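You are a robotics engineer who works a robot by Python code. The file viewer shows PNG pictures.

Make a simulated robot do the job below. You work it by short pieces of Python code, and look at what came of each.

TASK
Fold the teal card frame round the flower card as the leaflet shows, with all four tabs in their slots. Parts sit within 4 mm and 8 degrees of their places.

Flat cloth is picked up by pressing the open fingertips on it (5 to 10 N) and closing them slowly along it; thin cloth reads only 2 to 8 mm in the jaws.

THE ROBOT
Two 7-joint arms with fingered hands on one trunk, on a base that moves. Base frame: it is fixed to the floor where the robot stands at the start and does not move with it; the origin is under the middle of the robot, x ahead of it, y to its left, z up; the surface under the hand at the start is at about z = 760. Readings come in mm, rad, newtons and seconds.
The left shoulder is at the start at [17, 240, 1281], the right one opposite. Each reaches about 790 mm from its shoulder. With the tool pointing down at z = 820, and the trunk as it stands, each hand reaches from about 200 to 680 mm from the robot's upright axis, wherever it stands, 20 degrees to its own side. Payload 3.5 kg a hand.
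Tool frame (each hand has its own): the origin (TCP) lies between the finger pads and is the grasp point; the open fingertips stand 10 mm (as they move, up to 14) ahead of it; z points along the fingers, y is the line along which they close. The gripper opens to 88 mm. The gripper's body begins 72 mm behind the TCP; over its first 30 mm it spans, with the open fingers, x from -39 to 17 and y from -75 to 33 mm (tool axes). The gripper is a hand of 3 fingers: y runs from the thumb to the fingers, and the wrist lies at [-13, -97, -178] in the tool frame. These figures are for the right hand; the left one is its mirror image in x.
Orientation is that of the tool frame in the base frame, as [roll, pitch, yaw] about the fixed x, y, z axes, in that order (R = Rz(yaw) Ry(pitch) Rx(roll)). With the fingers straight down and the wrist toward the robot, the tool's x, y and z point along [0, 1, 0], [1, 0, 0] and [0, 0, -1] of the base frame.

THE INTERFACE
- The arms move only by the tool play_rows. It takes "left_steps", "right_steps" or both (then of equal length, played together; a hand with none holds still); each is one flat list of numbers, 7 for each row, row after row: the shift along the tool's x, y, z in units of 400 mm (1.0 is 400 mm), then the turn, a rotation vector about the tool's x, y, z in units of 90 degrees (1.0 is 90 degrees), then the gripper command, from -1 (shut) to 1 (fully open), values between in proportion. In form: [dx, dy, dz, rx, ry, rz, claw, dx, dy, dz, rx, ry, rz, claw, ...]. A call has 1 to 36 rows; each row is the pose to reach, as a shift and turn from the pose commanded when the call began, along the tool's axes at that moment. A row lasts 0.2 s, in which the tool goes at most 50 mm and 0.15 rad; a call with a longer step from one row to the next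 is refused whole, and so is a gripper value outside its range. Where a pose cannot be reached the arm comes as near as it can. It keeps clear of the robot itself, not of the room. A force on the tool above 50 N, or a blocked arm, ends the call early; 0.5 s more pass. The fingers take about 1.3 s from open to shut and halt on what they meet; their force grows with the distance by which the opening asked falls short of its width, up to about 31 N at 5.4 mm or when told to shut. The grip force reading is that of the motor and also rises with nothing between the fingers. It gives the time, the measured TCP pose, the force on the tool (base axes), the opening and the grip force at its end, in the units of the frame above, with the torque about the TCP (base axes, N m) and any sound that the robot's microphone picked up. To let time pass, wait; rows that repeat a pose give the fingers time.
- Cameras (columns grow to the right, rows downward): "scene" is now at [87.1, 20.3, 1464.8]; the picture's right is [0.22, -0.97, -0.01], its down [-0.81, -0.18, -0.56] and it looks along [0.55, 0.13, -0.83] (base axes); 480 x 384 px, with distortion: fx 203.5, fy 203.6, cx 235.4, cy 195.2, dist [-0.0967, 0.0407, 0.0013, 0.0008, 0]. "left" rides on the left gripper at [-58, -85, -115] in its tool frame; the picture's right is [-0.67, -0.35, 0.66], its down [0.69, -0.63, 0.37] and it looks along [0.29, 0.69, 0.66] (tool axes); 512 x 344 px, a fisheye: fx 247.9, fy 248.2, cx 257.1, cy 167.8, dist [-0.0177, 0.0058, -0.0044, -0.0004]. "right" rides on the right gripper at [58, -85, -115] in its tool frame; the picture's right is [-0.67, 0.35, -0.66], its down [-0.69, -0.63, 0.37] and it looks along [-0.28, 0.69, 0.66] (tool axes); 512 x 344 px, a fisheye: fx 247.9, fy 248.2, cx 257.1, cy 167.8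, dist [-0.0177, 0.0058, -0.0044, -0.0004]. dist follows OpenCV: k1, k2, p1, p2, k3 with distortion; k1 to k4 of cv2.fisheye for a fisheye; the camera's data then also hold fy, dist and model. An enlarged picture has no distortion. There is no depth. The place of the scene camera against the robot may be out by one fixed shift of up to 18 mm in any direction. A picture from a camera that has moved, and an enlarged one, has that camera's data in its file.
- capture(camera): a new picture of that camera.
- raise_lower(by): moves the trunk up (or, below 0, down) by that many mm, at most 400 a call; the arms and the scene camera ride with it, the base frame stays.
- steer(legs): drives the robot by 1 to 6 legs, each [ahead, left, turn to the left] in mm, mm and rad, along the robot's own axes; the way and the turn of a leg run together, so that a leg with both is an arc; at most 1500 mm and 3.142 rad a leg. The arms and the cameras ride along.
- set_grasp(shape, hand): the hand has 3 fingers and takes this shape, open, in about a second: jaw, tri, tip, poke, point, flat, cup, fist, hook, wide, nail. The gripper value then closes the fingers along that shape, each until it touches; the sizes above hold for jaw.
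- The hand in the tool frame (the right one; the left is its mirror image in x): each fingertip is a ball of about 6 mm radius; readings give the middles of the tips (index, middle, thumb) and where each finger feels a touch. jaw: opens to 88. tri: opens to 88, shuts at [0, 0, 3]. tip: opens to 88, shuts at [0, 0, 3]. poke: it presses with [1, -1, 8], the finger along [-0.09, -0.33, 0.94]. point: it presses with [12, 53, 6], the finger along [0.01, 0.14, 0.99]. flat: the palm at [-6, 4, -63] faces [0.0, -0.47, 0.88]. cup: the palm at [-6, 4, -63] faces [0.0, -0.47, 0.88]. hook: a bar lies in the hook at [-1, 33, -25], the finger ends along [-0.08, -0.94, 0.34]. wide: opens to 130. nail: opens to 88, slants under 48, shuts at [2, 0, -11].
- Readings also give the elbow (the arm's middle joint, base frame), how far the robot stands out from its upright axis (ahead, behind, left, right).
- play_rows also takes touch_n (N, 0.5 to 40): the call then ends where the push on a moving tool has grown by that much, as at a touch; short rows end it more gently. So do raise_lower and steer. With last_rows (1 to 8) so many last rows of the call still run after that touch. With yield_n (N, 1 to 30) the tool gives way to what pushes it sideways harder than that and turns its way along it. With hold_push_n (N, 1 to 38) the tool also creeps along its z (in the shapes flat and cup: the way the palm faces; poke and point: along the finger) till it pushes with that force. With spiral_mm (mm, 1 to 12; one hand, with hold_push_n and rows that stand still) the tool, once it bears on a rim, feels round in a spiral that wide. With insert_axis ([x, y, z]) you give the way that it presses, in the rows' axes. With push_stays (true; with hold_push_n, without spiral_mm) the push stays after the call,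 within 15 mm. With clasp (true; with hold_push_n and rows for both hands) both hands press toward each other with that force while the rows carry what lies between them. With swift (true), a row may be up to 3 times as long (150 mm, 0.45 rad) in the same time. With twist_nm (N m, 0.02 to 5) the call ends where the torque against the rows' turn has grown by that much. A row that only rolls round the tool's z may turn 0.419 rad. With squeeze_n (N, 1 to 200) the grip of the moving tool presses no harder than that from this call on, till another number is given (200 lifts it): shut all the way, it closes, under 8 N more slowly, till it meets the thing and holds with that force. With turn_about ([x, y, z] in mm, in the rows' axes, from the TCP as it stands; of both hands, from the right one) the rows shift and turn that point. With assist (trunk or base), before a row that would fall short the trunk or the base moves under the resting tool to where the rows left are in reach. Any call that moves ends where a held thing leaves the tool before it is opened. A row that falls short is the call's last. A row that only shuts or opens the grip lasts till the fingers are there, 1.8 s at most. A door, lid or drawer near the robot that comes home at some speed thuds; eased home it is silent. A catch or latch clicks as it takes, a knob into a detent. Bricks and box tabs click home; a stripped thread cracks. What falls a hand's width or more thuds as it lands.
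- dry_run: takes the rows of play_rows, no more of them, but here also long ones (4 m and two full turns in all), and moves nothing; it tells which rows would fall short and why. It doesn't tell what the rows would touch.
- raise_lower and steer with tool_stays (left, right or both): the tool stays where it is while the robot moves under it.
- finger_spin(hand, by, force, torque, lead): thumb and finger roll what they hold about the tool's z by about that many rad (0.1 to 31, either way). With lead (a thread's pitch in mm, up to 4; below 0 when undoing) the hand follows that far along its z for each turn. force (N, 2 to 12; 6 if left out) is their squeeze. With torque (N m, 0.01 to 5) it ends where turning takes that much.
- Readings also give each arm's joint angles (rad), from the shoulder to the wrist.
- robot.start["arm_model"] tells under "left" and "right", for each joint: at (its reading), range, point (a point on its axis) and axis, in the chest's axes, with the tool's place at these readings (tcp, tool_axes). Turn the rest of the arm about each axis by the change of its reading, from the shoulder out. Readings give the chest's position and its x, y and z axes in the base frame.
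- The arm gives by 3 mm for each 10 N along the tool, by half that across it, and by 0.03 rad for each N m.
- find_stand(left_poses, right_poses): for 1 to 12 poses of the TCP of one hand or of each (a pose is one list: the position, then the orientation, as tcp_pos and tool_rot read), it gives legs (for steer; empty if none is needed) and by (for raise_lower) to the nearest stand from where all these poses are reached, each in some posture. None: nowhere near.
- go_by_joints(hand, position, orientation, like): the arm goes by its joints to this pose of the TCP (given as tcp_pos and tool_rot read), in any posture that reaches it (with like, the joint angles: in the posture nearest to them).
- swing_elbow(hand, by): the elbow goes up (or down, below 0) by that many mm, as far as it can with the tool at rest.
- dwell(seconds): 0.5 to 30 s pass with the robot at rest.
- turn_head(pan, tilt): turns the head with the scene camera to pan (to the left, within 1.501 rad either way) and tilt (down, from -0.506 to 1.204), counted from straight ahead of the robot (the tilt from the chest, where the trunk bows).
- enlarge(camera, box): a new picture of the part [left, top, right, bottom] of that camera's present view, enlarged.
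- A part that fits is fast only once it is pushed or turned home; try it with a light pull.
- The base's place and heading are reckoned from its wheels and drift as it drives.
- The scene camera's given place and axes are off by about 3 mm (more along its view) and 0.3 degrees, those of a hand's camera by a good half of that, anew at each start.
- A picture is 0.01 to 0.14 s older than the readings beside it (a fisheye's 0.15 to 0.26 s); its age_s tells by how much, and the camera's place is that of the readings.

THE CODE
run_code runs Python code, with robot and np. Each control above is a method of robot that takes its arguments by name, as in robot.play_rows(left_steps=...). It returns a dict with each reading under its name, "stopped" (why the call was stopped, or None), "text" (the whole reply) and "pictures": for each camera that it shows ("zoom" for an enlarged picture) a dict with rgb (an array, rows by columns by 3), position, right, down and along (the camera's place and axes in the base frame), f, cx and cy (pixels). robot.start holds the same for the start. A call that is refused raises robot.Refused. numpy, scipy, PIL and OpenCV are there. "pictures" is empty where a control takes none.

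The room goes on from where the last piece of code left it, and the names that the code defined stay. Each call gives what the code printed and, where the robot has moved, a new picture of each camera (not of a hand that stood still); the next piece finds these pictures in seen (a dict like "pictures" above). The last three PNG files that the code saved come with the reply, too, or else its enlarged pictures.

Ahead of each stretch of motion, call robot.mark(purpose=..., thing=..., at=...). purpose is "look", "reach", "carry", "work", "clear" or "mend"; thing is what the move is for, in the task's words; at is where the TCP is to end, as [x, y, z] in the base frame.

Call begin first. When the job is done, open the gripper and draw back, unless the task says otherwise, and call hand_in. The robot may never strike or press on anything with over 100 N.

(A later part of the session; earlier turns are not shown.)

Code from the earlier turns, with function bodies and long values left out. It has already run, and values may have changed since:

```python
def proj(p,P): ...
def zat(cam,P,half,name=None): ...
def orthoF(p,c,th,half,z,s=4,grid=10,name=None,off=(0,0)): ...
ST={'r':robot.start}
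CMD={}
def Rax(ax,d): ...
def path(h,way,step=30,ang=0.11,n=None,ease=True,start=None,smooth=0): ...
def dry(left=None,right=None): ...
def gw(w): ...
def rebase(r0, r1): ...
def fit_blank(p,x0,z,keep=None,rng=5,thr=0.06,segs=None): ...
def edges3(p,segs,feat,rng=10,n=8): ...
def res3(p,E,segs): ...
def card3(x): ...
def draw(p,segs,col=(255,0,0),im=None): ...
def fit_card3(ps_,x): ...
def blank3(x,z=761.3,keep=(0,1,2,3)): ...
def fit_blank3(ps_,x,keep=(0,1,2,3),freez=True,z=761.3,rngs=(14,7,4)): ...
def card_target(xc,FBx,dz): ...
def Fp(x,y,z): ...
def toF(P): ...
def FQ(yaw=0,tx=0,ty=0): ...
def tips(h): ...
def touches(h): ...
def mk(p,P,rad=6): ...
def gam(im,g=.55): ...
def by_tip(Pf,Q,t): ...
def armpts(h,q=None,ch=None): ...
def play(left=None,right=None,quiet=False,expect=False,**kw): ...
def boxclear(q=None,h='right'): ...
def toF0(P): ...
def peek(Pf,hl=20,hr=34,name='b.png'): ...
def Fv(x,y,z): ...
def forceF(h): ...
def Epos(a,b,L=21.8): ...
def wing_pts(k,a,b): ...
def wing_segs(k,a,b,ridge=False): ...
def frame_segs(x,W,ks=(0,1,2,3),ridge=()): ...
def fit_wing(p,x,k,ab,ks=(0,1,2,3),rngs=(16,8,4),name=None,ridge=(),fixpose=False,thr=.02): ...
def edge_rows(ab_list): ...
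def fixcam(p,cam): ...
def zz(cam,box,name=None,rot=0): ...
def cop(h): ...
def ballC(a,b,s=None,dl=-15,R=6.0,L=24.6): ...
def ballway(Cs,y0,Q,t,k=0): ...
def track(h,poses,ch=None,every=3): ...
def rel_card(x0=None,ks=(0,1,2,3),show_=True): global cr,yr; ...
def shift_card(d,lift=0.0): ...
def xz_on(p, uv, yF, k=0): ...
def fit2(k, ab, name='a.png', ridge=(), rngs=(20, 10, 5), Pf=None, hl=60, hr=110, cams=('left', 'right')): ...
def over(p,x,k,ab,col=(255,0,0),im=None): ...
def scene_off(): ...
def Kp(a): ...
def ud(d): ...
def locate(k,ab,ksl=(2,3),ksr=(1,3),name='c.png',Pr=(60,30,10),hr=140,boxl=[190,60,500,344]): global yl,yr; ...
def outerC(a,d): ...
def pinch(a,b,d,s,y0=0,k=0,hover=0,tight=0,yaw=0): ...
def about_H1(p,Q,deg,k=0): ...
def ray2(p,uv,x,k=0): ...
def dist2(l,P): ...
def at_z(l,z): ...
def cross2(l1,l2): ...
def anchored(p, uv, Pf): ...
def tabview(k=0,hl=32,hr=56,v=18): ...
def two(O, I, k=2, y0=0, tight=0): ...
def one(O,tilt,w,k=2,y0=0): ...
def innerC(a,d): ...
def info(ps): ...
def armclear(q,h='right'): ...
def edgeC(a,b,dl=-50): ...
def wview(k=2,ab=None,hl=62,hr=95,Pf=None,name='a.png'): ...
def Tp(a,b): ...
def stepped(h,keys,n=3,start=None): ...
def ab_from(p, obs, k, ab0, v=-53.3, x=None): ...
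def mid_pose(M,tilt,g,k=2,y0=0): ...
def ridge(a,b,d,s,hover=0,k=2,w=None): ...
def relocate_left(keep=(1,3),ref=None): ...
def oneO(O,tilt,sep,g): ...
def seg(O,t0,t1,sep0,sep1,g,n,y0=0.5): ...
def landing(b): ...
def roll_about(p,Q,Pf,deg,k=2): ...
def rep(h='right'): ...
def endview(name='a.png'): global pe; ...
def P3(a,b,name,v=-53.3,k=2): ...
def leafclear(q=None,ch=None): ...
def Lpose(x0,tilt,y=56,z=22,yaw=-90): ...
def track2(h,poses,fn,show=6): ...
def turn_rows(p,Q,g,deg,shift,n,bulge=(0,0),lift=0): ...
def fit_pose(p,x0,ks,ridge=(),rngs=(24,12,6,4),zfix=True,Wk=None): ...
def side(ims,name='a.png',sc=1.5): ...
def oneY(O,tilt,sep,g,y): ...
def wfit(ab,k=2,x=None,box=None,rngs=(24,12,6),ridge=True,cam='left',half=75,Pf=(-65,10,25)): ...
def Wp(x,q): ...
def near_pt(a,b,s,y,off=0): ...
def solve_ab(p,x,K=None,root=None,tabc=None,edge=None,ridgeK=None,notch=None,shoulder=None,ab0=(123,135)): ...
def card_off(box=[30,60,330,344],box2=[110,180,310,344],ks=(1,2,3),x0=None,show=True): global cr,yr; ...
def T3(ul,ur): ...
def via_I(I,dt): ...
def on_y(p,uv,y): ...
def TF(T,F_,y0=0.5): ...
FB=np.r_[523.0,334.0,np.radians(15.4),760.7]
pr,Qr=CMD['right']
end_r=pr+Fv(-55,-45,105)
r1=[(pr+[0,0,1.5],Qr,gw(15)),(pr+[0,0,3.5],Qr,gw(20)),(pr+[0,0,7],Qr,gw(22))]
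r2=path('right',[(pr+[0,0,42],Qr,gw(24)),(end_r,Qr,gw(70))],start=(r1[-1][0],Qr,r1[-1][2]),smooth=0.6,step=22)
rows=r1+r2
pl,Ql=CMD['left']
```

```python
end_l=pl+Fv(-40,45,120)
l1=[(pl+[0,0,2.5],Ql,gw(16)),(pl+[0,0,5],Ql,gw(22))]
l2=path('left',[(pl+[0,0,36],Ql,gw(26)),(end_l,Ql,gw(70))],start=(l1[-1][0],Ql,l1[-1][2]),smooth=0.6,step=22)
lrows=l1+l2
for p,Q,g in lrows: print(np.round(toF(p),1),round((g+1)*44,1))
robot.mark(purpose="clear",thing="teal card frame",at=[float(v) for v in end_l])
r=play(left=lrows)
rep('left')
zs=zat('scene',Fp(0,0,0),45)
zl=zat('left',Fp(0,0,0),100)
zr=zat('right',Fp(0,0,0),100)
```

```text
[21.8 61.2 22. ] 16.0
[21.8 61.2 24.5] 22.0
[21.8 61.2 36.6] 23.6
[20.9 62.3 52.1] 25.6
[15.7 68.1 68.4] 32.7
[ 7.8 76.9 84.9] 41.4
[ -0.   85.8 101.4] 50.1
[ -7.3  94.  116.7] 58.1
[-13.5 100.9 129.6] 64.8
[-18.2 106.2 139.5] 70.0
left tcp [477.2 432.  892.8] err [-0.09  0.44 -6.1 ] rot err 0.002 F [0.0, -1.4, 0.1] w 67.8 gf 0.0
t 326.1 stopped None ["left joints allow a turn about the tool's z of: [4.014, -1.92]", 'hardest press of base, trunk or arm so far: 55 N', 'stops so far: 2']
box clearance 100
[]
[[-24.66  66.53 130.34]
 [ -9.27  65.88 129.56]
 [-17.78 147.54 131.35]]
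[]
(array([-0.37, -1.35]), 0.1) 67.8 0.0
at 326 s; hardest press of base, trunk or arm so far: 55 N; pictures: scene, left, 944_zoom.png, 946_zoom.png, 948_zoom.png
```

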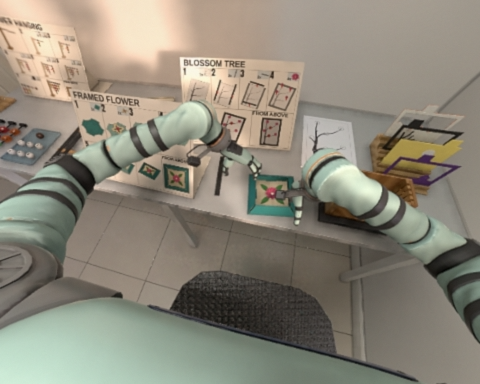

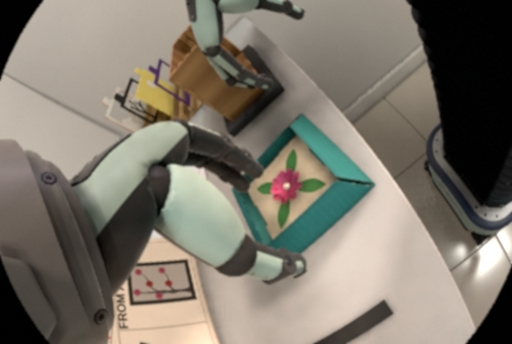

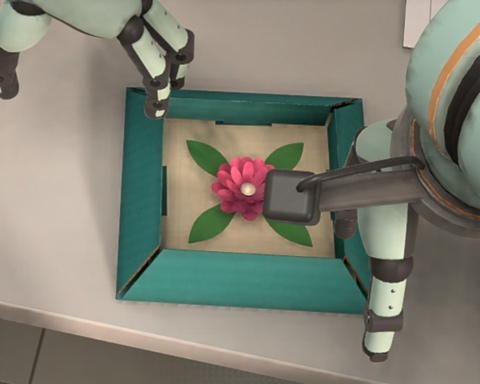

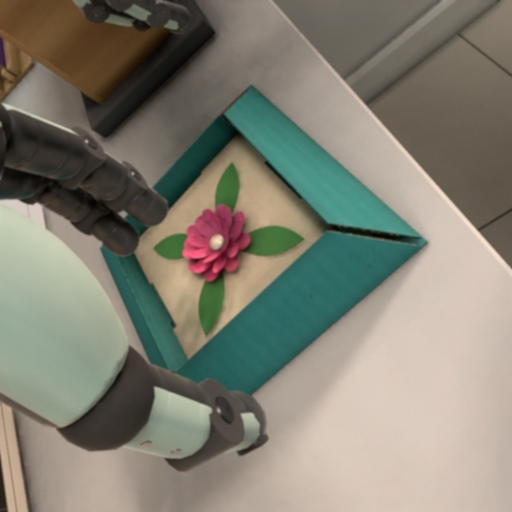

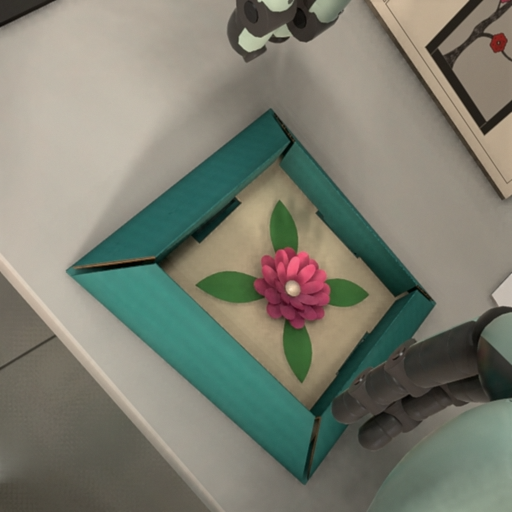

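```python
yr,ir=fit_pose(zr,np.r_[FB[:3],761.0],(0,1,2,3),ridge=(0,1,2,3),zfix=False,rngs=(12,6,4))
yl,il=fit_pose(zl,np.r_[FB[:3],761.0],(0,1,2,3),ridge=(0,1,2,3),zfix=False,rngs=(12,6,4))
side([ir,il],'fit.png',1.3)
o1=orthoF(zr,yr,yr[2],70,yr[3]+1.9,4)
o2=orthoF(zl,yl,yl[2],70,yl[3]+1.9,4)
side([o1,o2],'ortho.png',1.3)
# triangulate the flower's pearl
def pearl(p,y):
    uv=proj(p,np.r_[y[:2],y[3]+15])[0]
    im=p['rgb'].astype(float)
    H,Wd=im.shape[:2];V,U=np.mgrid[:H,:Wd]
    m=((U-uv[0])**2+(V-uv[1])**2<22**2)&(im[...,1]>0.68*im[...,0])&(im[...,1]>100)
    return uv,np.array([U[m].mean(),V[m].mean()]),m.sum()
print(pearl(zr,yr),pearl(zl,yl))
```

```text
fit [524.23 335.42] deg 16.35 z 762.3 med 0.37 n 239
fit [526.52 336.76] deg 16.36 z 764.6 med 0.83 n 204
(array([296.41, 281.12]), array([292.29, 287.99]), np.int64(178)) (array([207.53, 238.63]), array([215.7 , 241.16]), np.int64(161))
at 326 s; hardest press of base, trunk or arm so far: 55 N; pictures: fit.png, ortho.png
```

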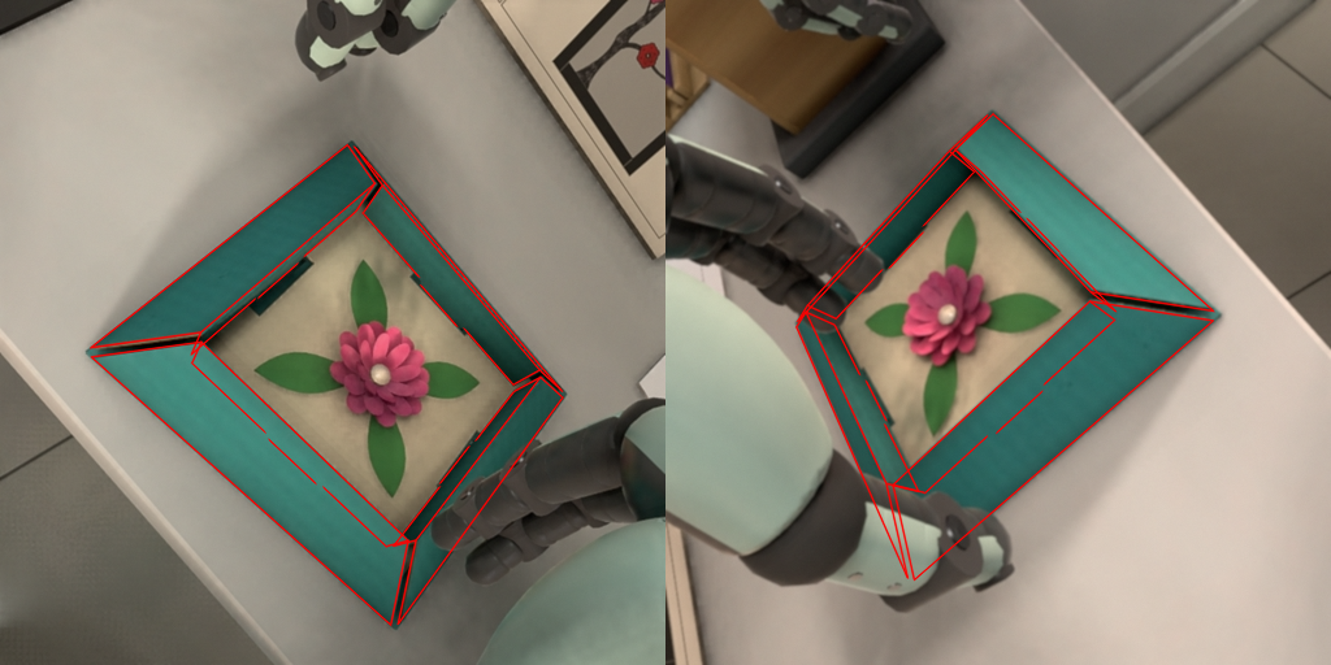

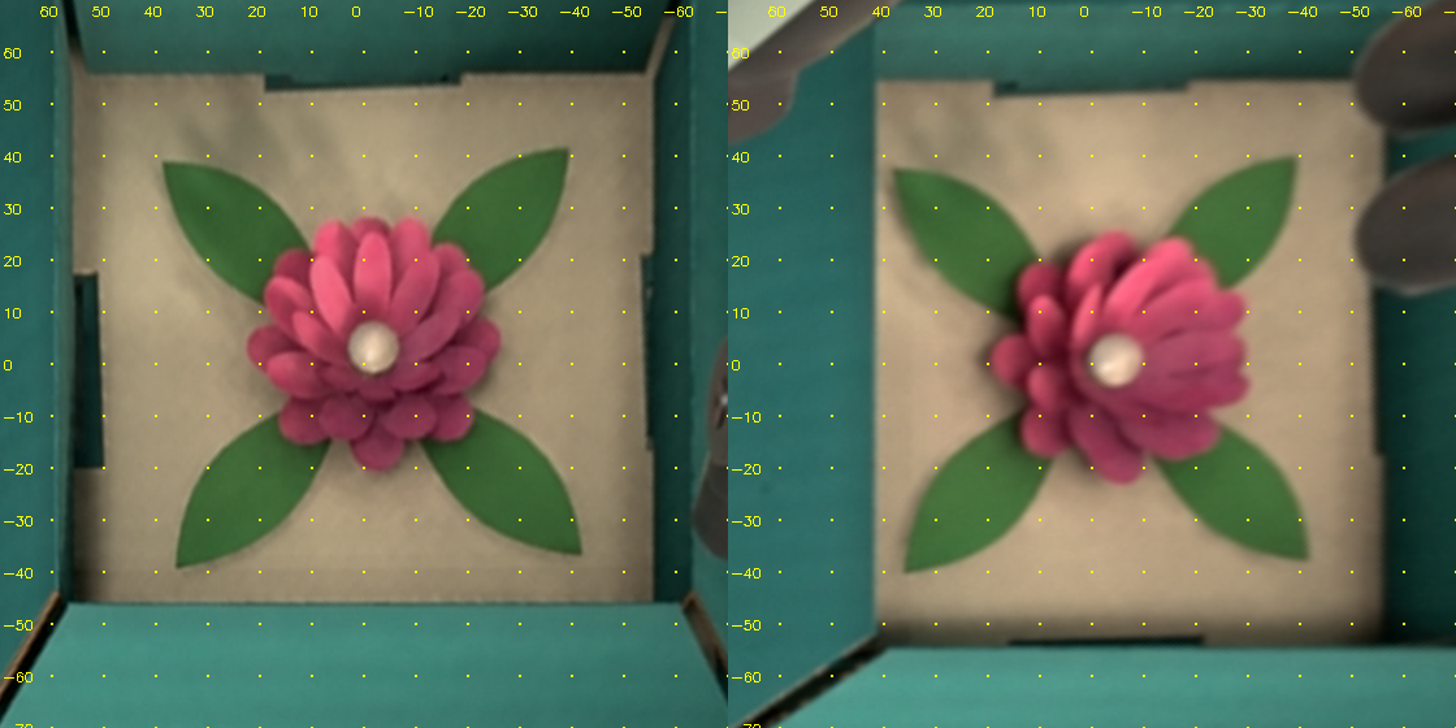

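```python
FB[:3]=yr[:3]
t0=zat('right',Fp(55,0,4),22)
t1=zat('right',Fp(0,55,4),26)
t3=zat('right',Fp(0,-55,4),26)
t2=zat('left',Fp(-55,0,4),26)
side([t0['rgb'],t1['rgb']],'tabs_a.png',1.2)
side([t2['rgb'],t3['rgb']],'tabs_b.png',1.2)
lf=zz('scene',[120,140,200,204])
s=zat('scene',Fp(0,0,0),40)
side([lf['rgb'],s['rgb']],'leaf.png',1.3)
```

```text
at 326 s; hardest press of base, trunk or arm so far: 55 N; pictures: tabs_a.png, tabs_b.png, leaf.png
```

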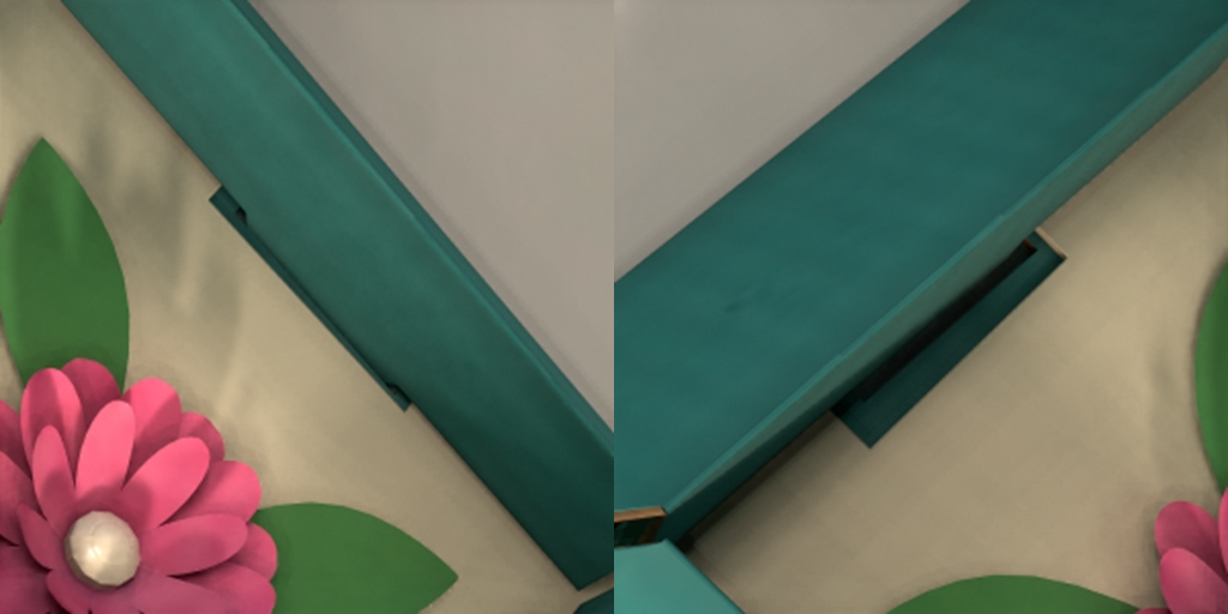

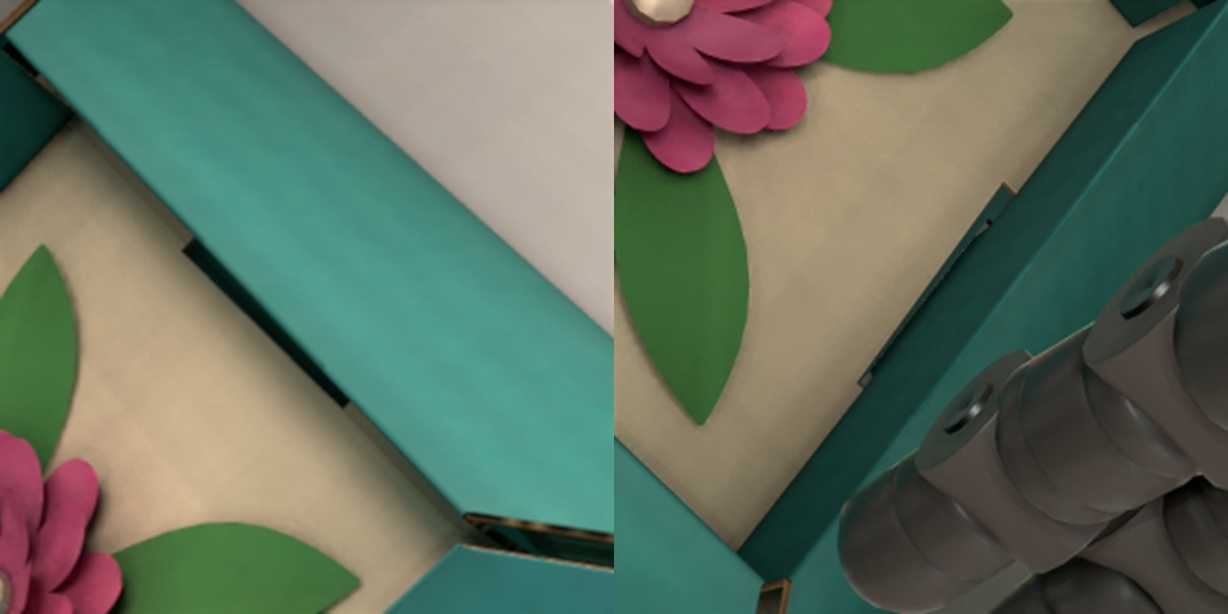

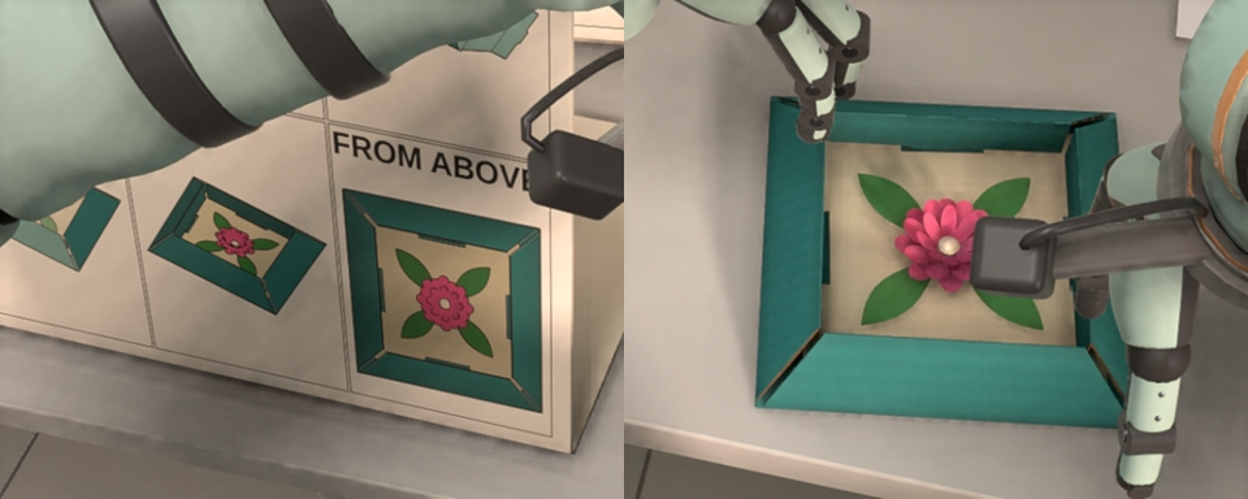

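Request:
hand_in()

```text
Handed in.
```

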